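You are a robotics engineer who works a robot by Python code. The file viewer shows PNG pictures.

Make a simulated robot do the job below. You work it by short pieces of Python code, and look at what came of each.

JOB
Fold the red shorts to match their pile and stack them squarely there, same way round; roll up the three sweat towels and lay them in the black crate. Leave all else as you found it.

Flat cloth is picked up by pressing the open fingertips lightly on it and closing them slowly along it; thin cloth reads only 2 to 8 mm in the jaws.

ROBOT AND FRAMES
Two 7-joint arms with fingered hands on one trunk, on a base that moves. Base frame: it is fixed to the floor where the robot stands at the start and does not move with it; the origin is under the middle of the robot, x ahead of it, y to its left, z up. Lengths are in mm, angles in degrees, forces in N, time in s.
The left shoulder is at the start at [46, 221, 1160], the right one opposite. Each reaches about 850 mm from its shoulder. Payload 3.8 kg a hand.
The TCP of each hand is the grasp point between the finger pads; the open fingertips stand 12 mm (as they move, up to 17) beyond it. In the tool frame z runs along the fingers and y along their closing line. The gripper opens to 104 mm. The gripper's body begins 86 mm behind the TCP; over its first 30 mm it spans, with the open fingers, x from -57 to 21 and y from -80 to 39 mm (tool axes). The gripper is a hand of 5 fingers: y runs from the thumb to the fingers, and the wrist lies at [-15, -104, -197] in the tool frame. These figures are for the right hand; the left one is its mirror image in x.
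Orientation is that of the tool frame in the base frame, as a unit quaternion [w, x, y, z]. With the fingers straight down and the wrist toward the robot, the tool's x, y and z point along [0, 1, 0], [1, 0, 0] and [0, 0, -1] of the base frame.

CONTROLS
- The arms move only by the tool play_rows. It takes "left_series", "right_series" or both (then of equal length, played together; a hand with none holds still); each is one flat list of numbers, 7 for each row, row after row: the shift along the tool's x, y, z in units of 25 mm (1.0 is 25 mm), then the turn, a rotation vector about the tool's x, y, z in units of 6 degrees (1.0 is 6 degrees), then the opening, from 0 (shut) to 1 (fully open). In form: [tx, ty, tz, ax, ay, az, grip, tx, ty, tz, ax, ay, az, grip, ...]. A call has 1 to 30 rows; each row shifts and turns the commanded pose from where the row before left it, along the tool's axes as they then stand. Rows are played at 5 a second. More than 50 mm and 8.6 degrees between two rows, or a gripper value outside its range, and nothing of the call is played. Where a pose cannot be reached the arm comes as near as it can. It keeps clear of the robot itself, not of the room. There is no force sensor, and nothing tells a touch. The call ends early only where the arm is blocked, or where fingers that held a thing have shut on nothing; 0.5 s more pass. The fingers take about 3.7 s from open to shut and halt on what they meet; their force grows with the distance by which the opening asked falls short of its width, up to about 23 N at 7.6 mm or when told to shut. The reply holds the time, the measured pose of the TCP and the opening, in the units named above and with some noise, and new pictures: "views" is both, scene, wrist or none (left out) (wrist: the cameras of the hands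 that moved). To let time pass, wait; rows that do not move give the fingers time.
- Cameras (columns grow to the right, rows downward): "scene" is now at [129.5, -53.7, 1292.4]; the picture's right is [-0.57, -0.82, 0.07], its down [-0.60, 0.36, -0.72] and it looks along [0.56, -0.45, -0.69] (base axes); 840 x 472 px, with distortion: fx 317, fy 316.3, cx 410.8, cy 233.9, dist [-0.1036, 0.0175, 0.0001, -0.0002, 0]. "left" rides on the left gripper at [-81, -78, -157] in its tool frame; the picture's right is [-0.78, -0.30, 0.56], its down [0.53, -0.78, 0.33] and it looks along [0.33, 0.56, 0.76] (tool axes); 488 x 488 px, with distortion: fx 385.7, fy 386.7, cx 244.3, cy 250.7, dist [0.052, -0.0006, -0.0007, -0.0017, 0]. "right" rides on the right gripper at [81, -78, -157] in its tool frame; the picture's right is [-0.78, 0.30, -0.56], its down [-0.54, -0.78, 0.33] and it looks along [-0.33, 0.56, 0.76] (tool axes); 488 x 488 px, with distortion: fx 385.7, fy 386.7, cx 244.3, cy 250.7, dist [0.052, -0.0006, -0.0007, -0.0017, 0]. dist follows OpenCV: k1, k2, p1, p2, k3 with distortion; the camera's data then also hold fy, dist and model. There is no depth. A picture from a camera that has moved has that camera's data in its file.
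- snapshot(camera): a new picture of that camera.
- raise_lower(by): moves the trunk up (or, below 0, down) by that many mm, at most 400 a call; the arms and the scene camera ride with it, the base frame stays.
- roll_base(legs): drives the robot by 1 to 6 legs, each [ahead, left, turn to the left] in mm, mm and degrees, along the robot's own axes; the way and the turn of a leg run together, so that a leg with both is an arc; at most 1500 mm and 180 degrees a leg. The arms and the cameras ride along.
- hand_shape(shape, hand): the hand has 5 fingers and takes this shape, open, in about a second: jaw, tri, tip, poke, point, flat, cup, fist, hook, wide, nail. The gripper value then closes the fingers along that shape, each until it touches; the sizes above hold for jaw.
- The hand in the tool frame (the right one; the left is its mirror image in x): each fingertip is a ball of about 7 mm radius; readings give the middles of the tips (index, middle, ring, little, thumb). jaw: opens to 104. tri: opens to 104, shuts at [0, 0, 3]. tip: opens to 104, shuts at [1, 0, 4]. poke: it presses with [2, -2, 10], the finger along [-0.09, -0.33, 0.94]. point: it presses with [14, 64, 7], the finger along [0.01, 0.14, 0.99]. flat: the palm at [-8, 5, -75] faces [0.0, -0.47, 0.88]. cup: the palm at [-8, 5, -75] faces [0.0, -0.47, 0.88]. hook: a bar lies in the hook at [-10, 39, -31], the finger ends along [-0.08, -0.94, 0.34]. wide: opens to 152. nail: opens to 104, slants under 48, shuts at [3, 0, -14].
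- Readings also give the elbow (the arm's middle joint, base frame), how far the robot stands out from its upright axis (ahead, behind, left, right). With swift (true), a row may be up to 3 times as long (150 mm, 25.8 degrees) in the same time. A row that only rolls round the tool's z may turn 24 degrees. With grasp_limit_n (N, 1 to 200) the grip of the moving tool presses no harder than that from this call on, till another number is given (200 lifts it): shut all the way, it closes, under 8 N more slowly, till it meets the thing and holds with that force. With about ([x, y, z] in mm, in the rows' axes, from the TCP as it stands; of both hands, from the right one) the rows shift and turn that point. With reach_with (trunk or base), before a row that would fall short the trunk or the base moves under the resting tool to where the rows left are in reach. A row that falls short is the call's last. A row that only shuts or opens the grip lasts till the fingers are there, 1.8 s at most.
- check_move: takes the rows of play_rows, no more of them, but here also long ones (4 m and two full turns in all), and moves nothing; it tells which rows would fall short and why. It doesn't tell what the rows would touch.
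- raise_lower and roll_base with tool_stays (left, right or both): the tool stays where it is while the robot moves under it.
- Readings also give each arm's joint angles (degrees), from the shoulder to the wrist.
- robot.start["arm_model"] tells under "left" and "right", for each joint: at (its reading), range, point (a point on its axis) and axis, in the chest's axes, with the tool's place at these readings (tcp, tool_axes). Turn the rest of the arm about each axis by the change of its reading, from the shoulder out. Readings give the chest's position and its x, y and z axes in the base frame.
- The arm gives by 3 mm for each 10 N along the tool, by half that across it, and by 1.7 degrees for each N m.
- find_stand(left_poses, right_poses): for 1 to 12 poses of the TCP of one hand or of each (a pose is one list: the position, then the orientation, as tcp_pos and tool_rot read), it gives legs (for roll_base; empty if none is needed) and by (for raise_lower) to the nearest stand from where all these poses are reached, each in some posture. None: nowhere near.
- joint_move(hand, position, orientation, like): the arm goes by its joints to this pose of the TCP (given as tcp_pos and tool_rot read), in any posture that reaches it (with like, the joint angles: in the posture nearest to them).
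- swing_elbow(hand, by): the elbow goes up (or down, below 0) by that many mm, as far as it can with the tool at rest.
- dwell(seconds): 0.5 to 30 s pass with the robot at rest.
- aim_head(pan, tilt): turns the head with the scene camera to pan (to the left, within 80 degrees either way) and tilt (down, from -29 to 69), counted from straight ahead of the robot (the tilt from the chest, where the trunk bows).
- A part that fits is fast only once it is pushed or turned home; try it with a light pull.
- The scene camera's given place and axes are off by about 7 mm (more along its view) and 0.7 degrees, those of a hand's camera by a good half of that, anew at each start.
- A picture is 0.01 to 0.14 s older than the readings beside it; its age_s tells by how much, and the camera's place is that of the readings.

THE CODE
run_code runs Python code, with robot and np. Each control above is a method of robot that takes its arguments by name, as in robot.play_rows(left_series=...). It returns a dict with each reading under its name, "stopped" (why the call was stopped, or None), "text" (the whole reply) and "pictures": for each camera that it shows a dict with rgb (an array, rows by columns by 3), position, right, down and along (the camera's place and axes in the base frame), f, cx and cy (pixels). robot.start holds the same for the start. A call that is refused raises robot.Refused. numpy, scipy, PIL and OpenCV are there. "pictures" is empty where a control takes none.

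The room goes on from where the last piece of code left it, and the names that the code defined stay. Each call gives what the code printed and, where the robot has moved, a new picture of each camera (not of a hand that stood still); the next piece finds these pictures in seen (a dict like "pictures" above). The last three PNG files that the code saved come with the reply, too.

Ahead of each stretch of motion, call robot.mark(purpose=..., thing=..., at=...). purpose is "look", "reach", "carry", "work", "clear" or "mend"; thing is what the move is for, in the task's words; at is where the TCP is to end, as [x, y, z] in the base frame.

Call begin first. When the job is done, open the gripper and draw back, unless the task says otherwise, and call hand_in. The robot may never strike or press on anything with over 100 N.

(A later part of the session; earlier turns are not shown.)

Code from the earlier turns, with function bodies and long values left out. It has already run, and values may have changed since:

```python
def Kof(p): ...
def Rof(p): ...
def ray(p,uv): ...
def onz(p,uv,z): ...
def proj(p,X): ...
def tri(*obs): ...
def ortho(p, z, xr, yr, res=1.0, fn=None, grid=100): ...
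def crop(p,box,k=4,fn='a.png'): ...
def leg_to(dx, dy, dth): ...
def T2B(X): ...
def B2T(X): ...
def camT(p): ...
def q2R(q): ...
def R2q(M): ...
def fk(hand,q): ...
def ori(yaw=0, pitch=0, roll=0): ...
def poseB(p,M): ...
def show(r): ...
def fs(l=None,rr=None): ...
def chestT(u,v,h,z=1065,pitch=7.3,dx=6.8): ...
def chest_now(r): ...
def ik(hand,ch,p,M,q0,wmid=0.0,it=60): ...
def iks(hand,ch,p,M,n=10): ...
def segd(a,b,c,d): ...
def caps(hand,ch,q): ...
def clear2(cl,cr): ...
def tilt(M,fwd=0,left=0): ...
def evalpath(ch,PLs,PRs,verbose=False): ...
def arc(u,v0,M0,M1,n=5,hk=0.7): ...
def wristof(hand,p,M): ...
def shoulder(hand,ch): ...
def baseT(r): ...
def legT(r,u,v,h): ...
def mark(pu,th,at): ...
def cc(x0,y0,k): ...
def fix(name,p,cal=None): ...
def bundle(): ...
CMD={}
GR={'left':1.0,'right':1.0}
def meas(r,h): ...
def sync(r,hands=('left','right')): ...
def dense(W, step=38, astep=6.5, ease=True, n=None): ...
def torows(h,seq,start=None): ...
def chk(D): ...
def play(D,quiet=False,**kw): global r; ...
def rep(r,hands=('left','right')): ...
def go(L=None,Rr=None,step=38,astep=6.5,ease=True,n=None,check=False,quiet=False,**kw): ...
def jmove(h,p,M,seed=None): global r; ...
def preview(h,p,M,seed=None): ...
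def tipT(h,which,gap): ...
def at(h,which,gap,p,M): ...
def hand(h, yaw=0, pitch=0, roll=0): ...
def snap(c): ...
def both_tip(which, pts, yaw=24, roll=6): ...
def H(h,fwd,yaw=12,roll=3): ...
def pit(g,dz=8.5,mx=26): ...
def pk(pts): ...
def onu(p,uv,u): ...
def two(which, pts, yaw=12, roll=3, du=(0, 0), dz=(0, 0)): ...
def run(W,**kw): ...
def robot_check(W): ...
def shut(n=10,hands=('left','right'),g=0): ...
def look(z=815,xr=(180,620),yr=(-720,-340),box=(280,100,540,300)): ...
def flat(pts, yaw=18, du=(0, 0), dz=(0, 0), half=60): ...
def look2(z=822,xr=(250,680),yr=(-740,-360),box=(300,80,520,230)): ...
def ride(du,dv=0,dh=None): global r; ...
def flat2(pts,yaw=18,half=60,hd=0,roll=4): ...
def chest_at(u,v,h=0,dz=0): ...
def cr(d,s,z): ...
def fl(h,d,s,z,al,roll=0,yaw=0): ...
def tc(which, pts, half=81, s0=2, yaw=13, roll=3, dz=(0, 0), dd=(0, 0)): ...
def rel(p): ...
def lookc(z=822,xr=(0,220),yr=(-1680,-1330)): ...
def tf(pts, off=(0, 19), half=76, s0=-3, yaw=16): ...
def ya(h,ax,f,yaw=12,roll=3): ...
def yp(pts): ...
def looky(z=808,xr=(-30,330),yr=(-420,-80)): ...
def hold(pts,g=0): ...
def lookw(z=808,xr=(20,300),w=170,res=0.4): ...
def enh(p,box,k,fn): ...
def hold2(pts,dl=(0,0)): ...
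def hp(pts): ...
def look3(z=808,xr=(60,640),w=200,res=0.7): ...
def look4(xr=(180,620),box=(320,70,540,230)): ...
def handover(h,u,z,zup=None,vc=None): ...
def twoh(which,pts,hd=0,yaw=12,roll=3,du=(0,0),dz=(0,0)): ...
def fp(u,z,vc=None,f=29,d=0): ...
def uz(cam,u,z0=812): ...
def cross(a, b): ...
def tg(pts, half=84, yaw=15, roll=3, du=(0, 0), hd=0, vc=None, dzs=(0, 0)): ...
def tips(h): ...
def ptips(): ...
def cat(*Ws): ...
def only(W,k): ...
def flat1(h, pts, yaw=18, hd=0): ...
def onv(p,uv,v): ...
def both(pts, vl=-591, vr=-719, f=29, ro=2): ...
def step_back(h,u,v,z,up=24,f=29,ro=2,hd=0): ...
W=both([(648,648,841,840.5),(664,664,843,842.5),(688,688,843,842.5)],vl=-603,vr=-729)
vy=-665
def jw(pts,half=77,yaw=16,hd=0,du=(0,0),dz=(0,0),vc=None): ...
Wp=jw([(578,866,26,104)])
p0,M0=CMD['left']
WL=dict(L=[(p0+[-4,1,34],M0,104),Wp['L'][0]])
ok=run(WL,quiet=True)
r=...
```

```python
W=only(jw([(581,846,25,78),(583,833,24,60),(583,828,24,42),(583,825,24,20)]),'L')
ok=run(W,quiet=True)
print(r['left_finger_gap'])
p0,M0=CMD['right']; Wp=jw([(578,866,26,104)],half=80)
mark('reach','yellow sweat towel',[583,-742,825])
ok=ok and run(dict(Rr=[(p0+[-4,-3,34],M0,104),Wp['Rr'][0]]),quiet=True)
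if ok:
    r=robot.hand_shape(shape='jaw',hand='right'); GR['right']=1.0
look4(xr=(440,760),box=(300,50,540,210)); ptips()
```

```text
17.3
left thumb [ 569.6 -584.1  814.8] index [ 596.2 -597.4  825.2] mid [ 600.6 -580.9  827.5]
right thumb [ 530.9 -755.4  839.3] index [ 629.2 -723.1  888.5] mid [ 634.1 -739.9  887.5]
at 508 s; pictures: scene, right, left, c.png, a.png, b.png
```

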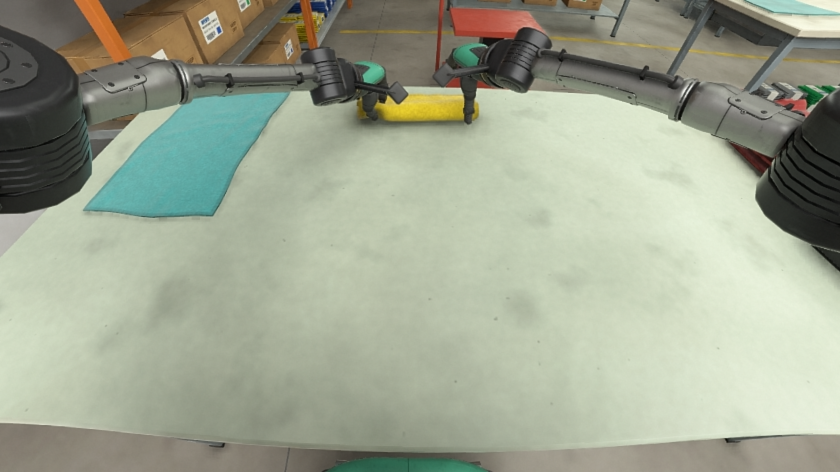

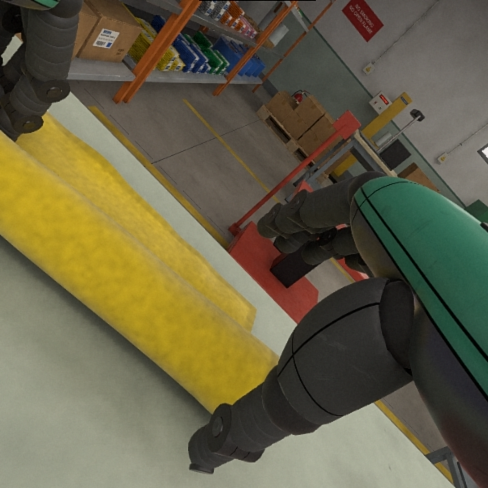

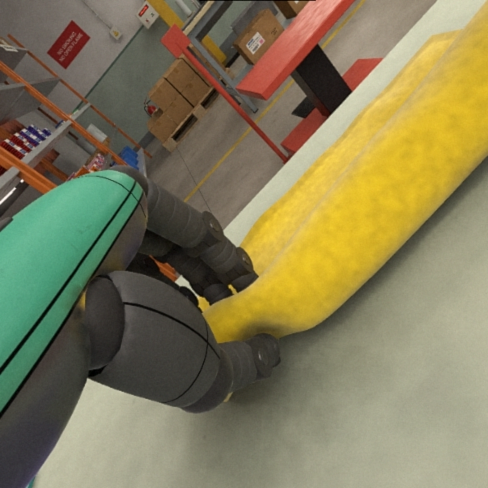

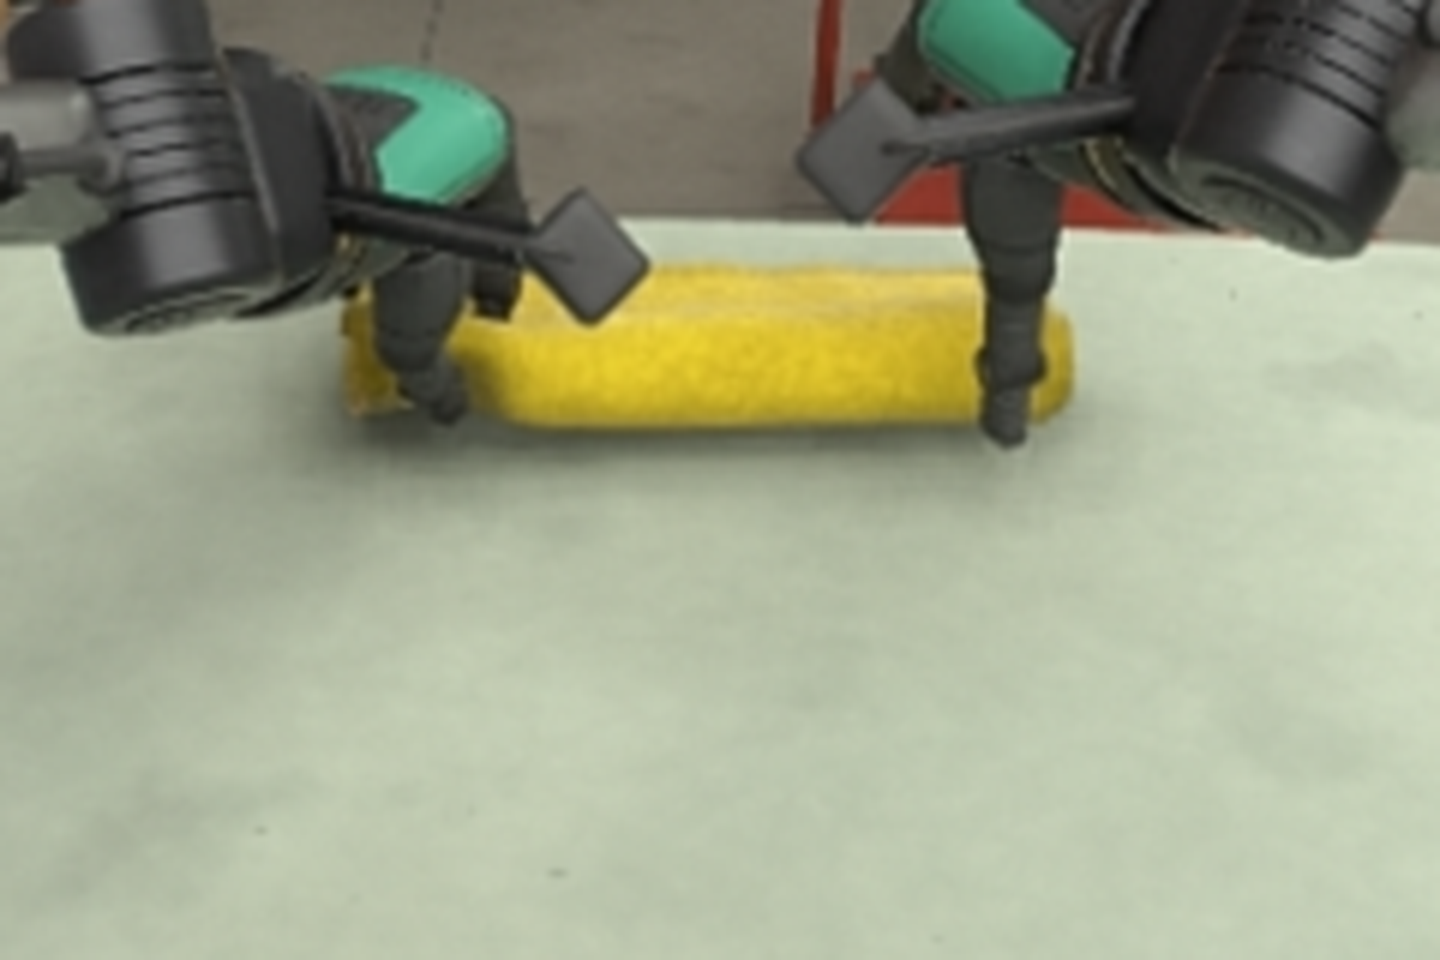

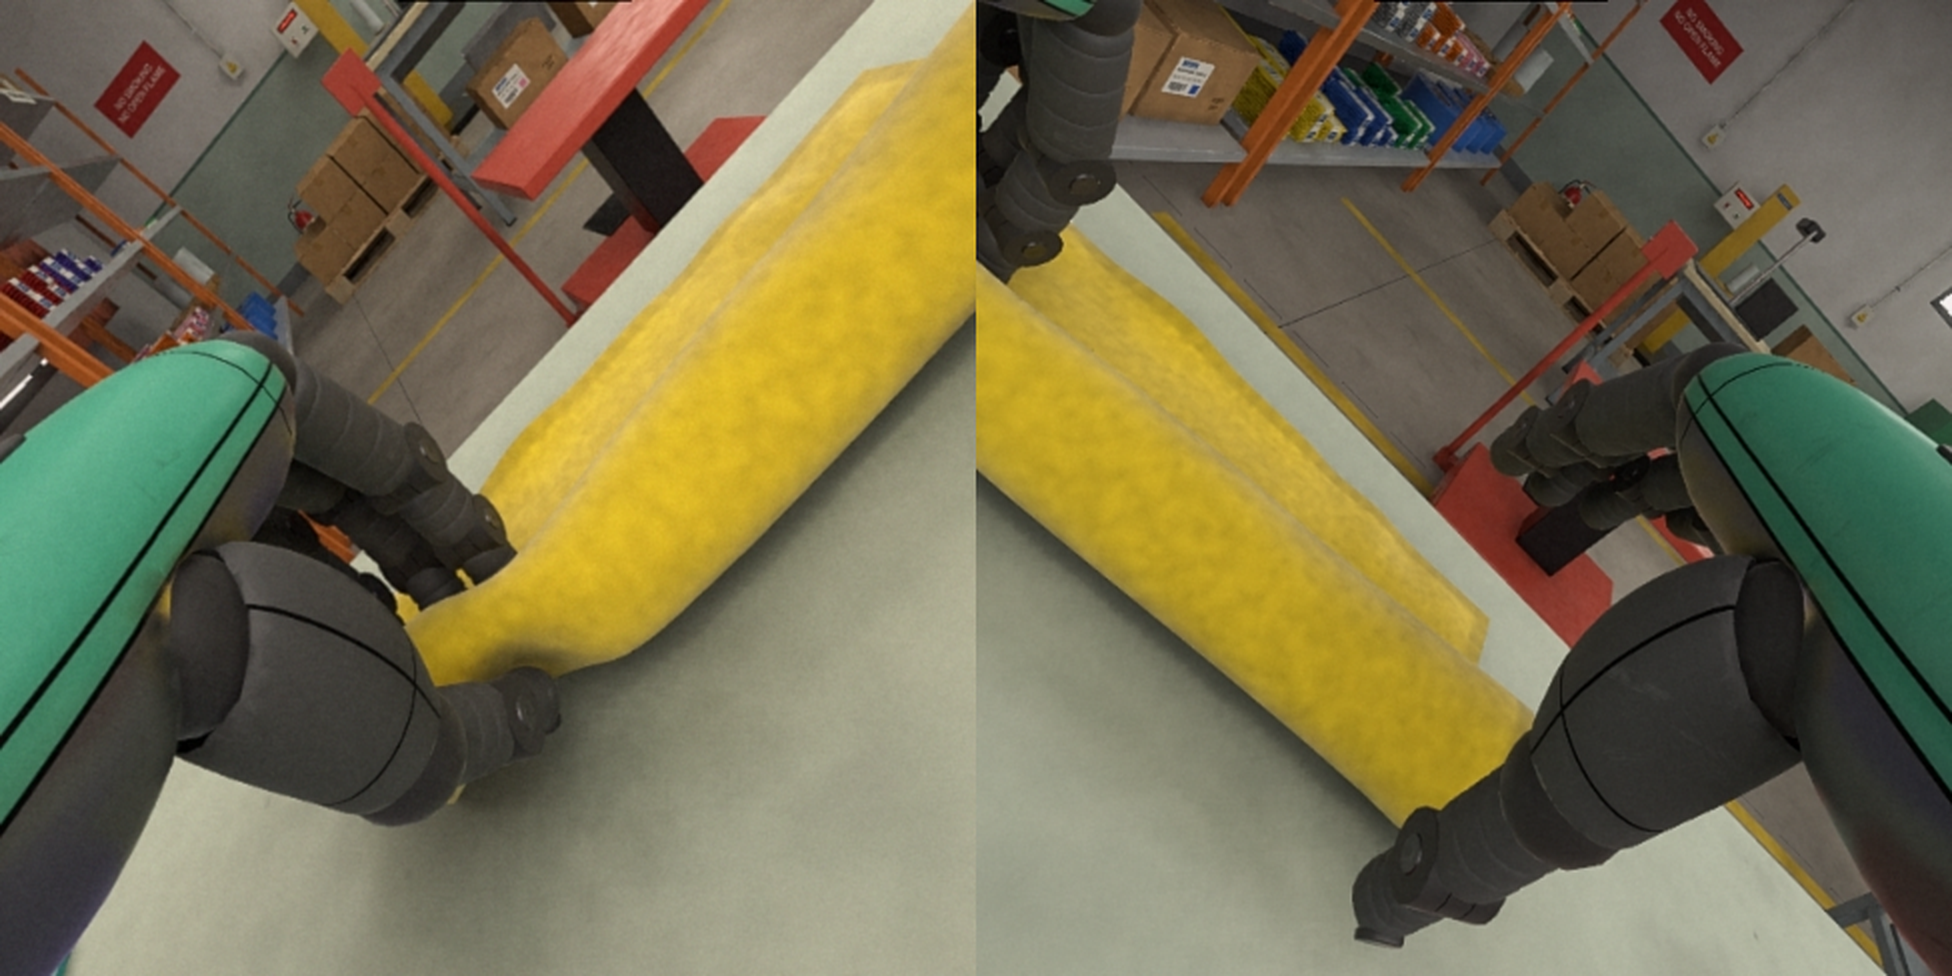

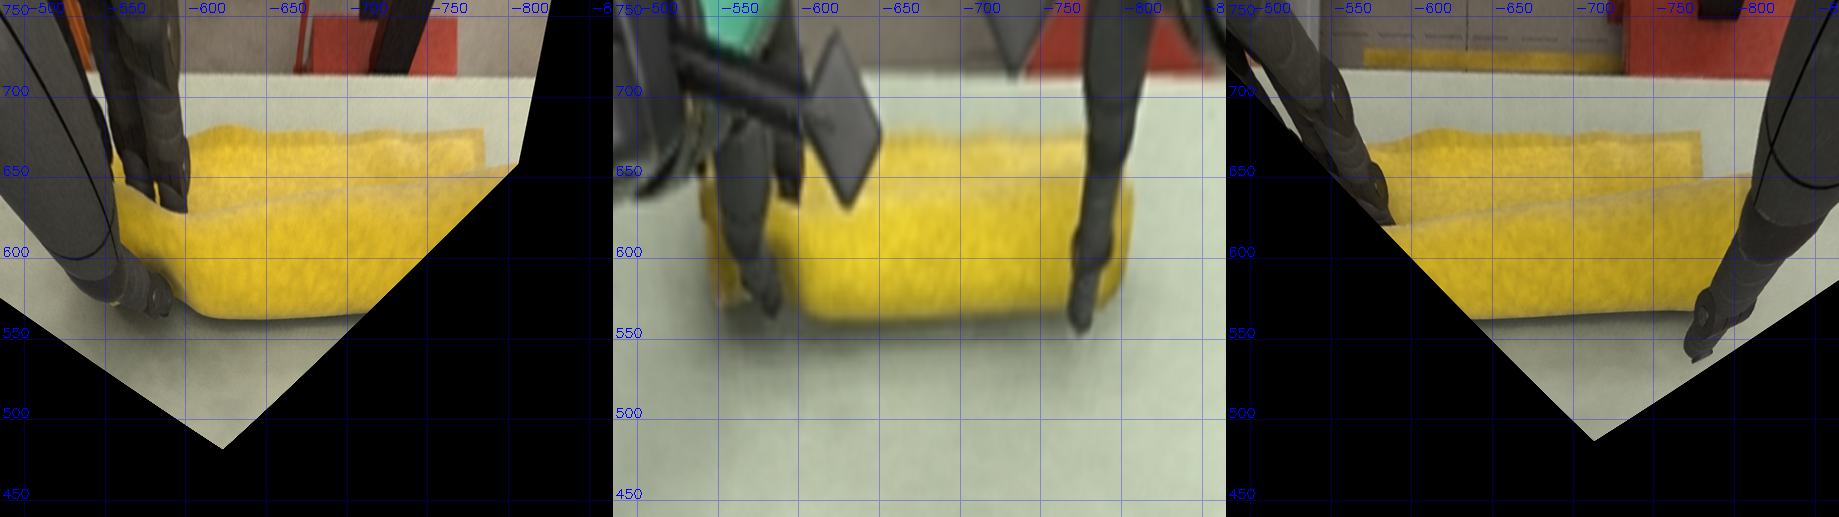

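```python
W=only(jw([(587,846,25,78),(590,833,24,60),(590,828,24,42),(589,825,24,20)]),'Rr')
ok=run(W,quiet=True)
print(r['right_finger_gap'])
W=jw([(570,830,23,20),(470,831,6,20),(370,831,-18,20),(320,830,-32,20)])
mark('work','yellow sweat towel',W['L'][-1][0])
if ok: run(W)
look4(xr=(240,480),box=(300,120,540,280)); ptips()
```

```text
18.4
left [ 320.5 -588.1  829.4] dev [ 0.5 -0.1 -0.6] ang 0.2 gap 12.6 q [122, 31, -113, 86, 111, -66, 36] elb [ 116. -308. 1110.] tips [[-6.1, 12.4, 3.7], [10.7, 13.9, 4.2], [0.1, -17.0, 2.7]]
right [ 320.3 -741.7  830.1] dev [0.3 0.3 0.1] ang 0.2 gap 14.4 q [113, 36, -101, 86, 102, -73, 37] elb [  110. -1025.  1075.] tips [[5.8, 13.3, 3.1], [-10.9, 15.0, 3.4], [0.2, -16.0, 3.1]]
t 517.6 chest z 1056.3
left thumb [ 305.2 -583.5  835.8] index [ 327.3 -597.6  821.1] mid [ 331.7 -581.9  816.7]
right thumb [ 305.6 -745.8  835.7] index [ 328.3 -732.3  821.9] mid [ 333.  -747.8  817.5]
at 518 s; pictures: scene, right, left, c.png, a.png, b.png
```

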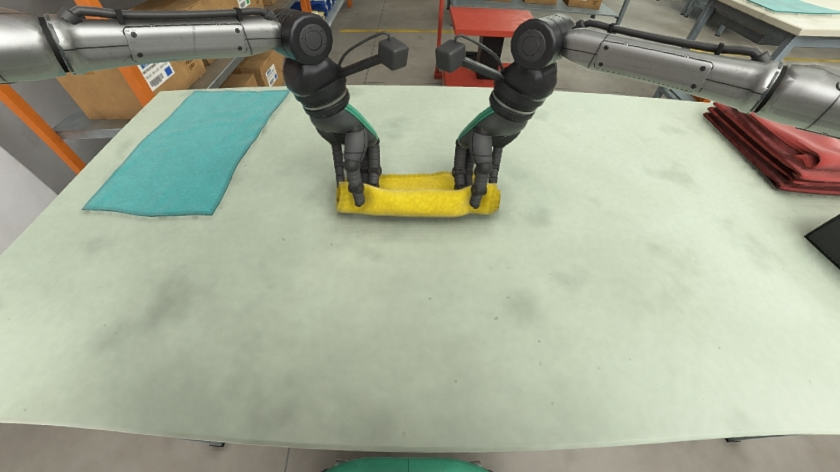

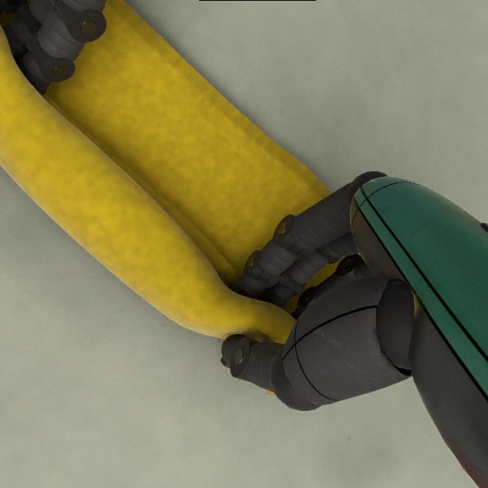

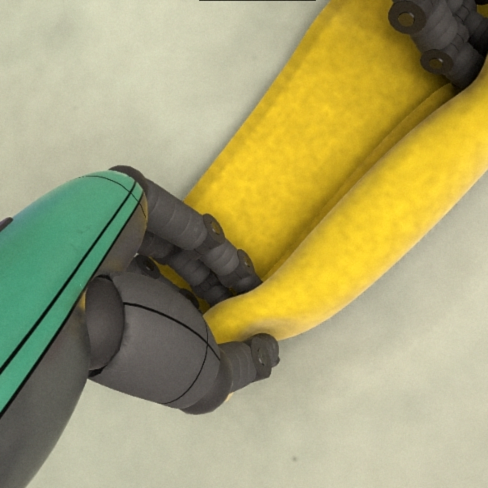

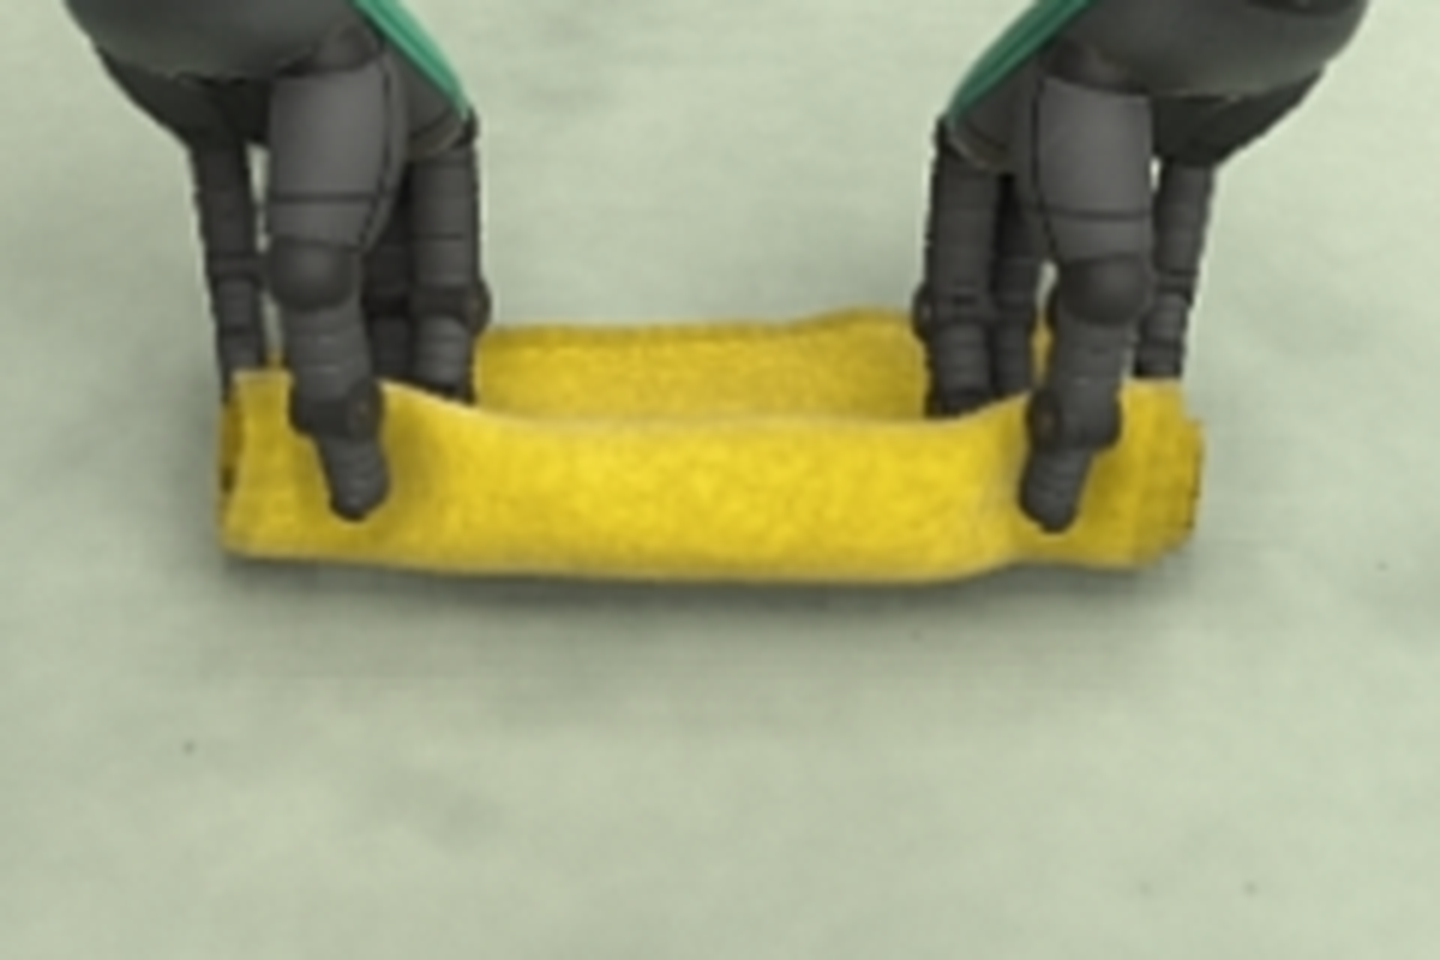

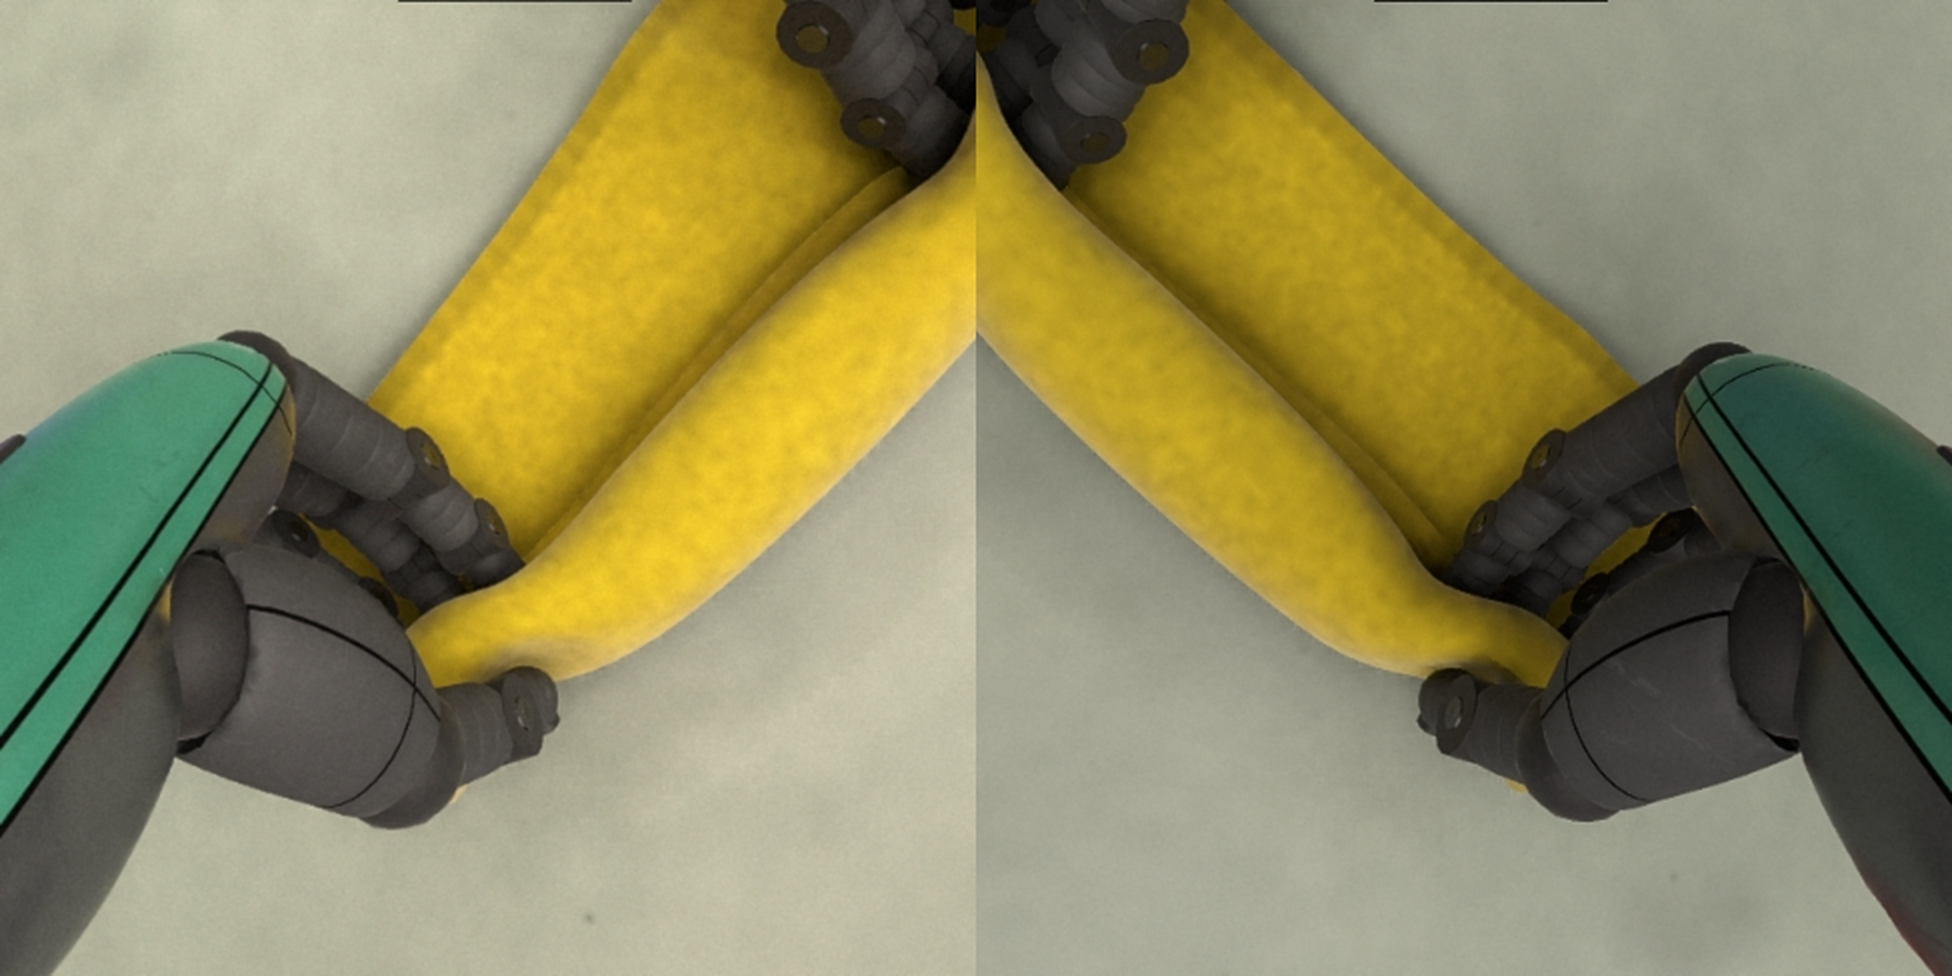

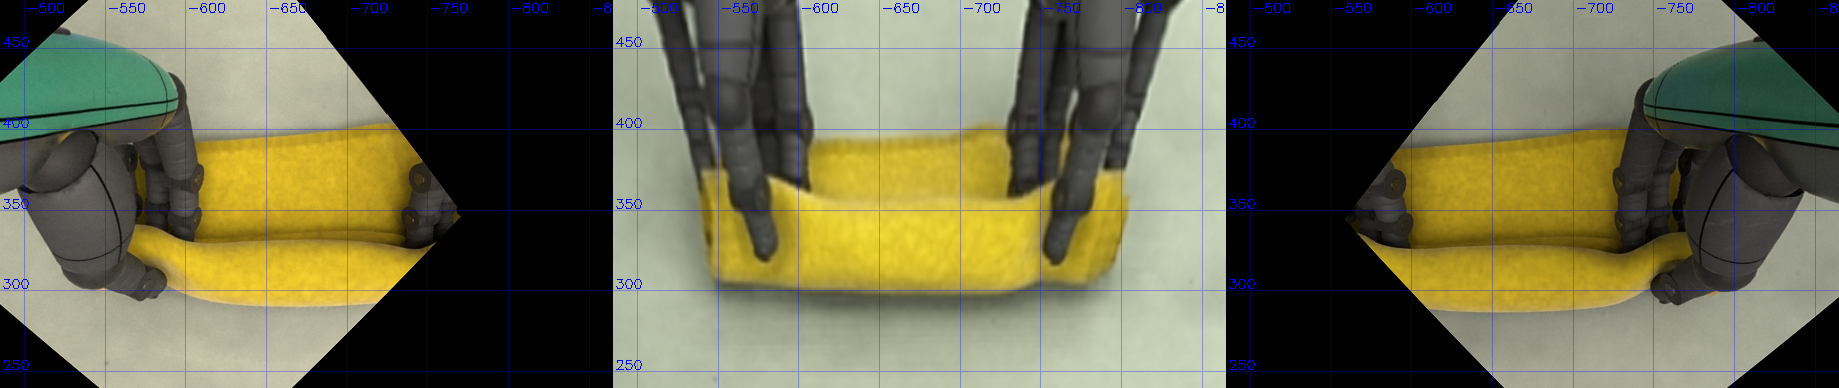

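```python
W=tg([(316,841,346,819),(332,842,368,818),(346,837,388,817)],half=82,yaw=16,du=(0,3))
run(W,astep=5,step=16,quiet=True)
look4(xr=(240,480),box=(300,120,540,280)); ptips()
```

```text
left thumb [ 345.3 -581.8  837.6] index [ 386.  -602.2  816.3] mid [ 390.  -586.3  814.3]
right thumb [ 349.  -747.9  837.1] index [ 388.9 -728.3  817.4] mid [ 393.7 -744.2  814.5]
at 519 s; pictures: scene, right, left, c.png, a.png, b.png
```

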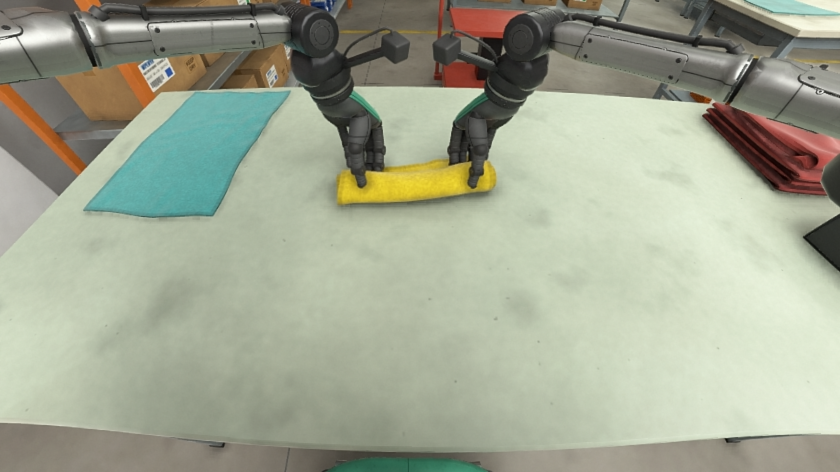

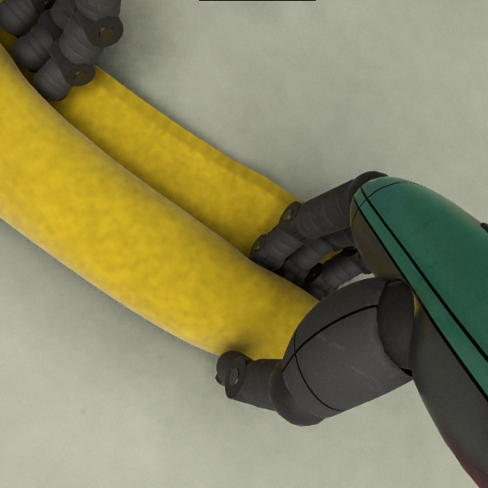

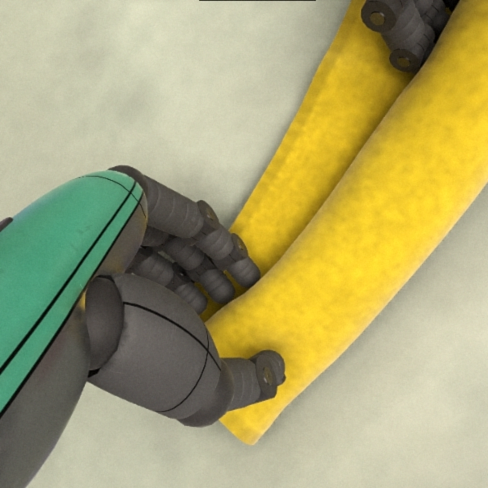

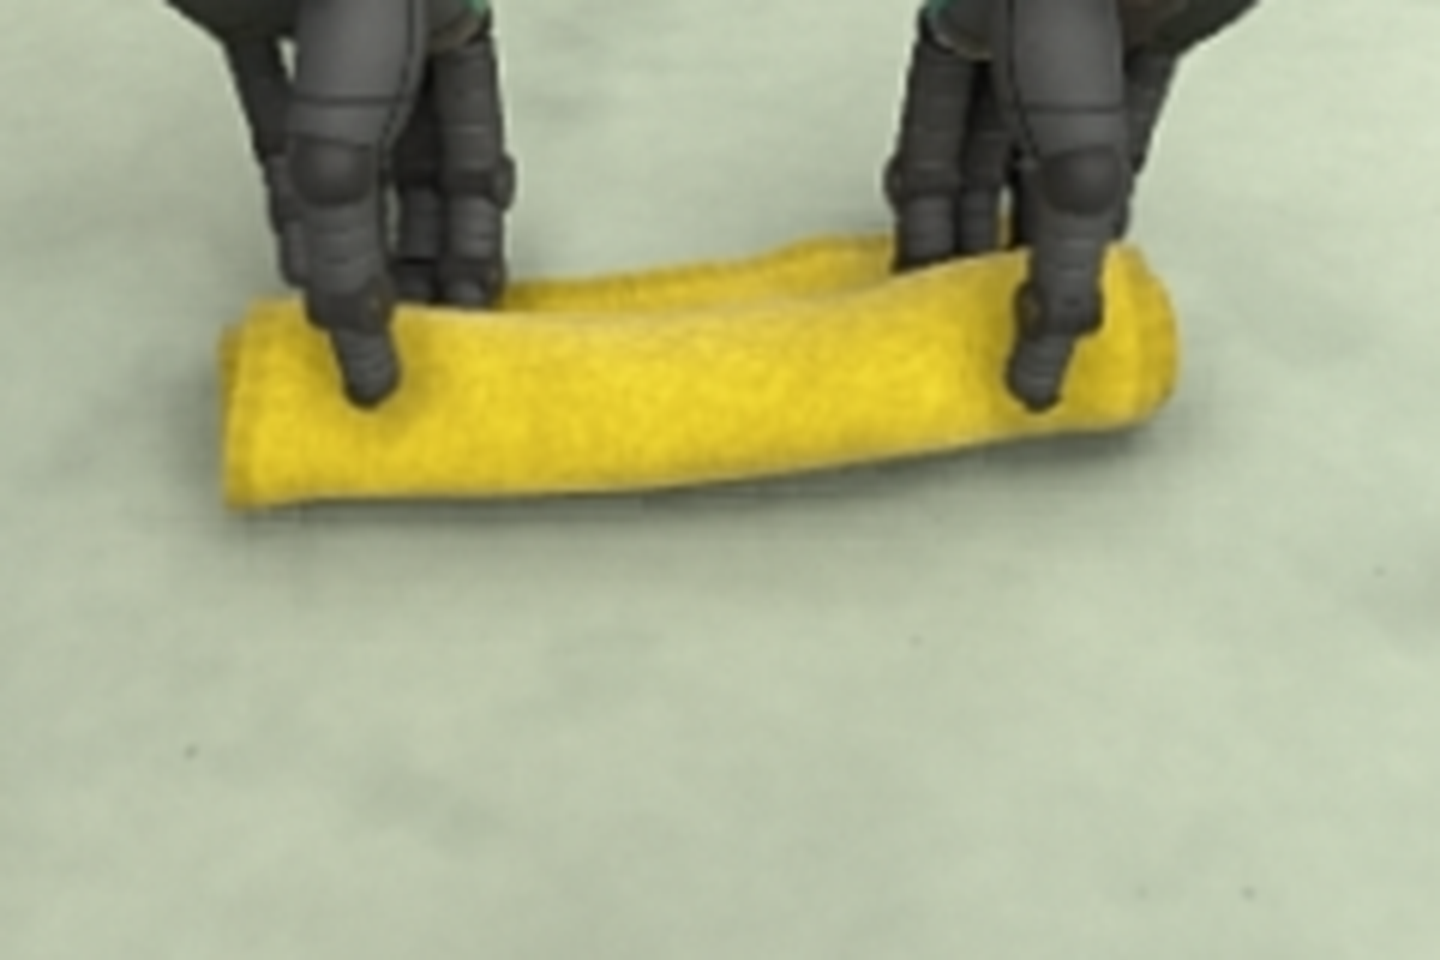

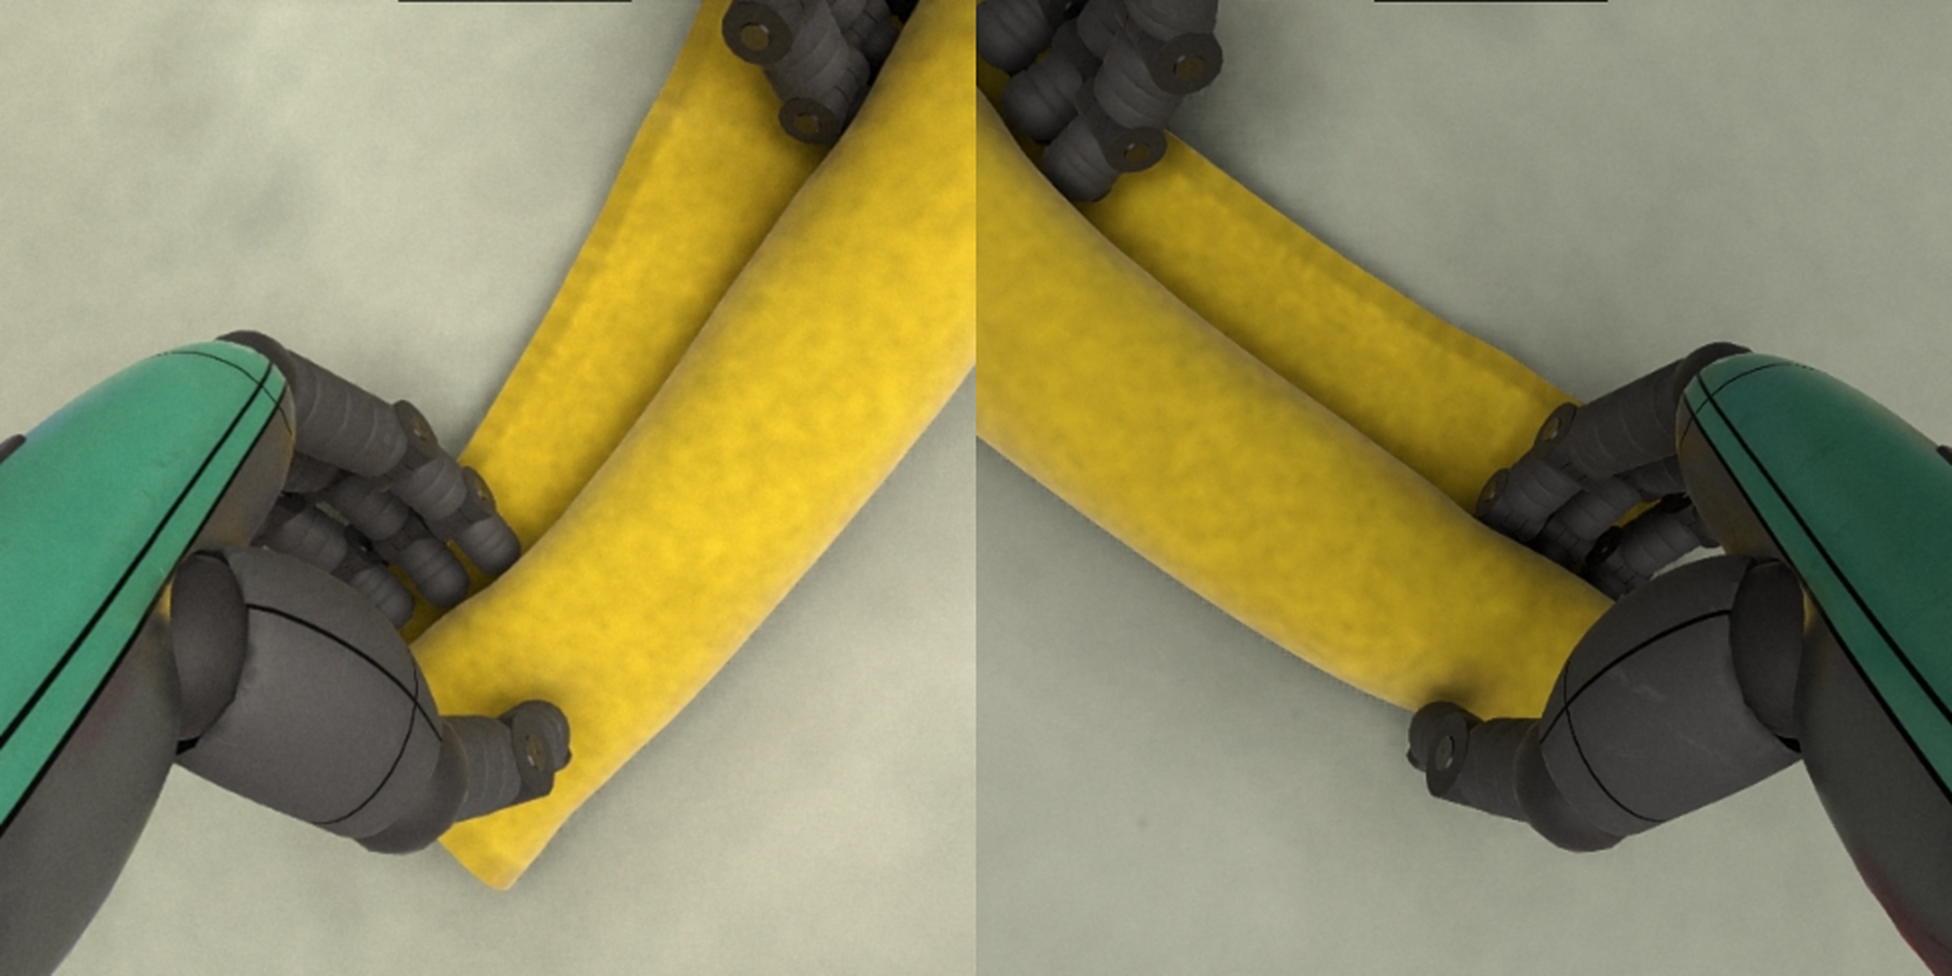

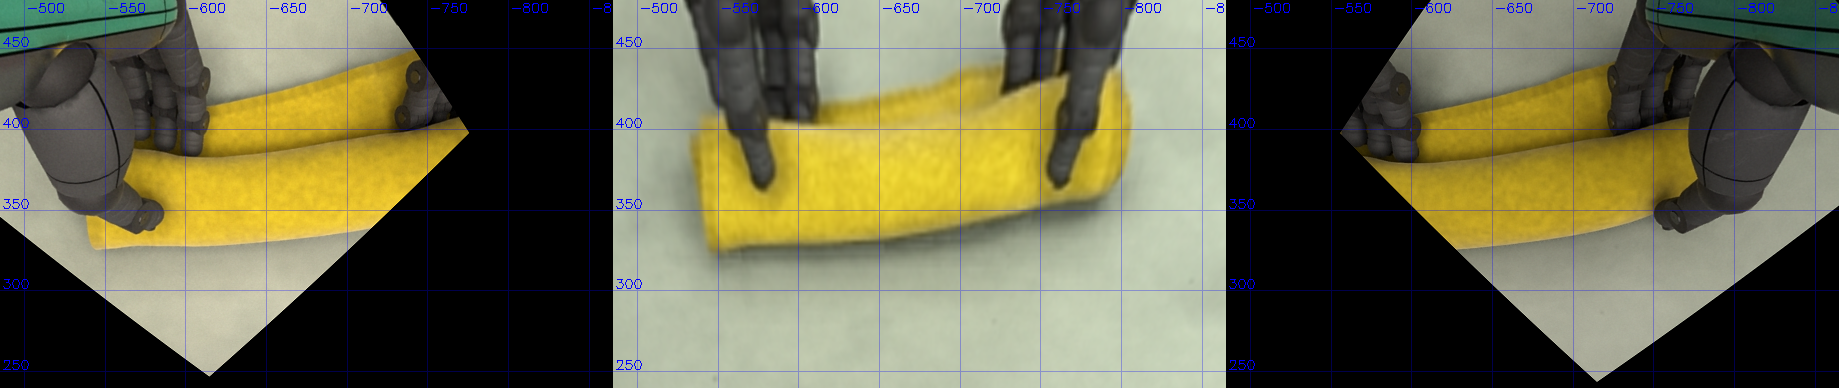

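```python
kw=dict(half=82,yaw=16,du=(-2,4),hd=8)
W=tg([(358,837,406,821),(358,836.5,412,819),(356,840,412,816.5),(346,851,412,816.5),(326,848,412,816.5),(318,834,412,816.5),(322,818,412,816.5)],**kw)
W['Rr'][0]=tg([(358,839,406,821)],half=82,yaw=16,hd=4,du=(0,-2))['Rr'][0]
W['L'][0]=tg([(351,837,399,820)],half=82,yaw=16,hd=4)['L'][0]
mark('work','yellow sweat towel',W['L'][-1][0])
run(W,astep=6,step=20,quiet=True)
look4(xr=(260,500),box=(300,110,540,270)); ptips()
```

```text
left thumb [ 308.7 -582.2  817.6] index [ 400.8 -602.   815.4] mid [ 402.2 -584.2  813.5]
right thumb [ 337.7 -747.4  818.8] index [ 419.7 -703.7  816.1] mid [ 428.9 -717.3  815.4]
at 523 s; pictures: scene, right, left, c.png, a.png, b.png
```

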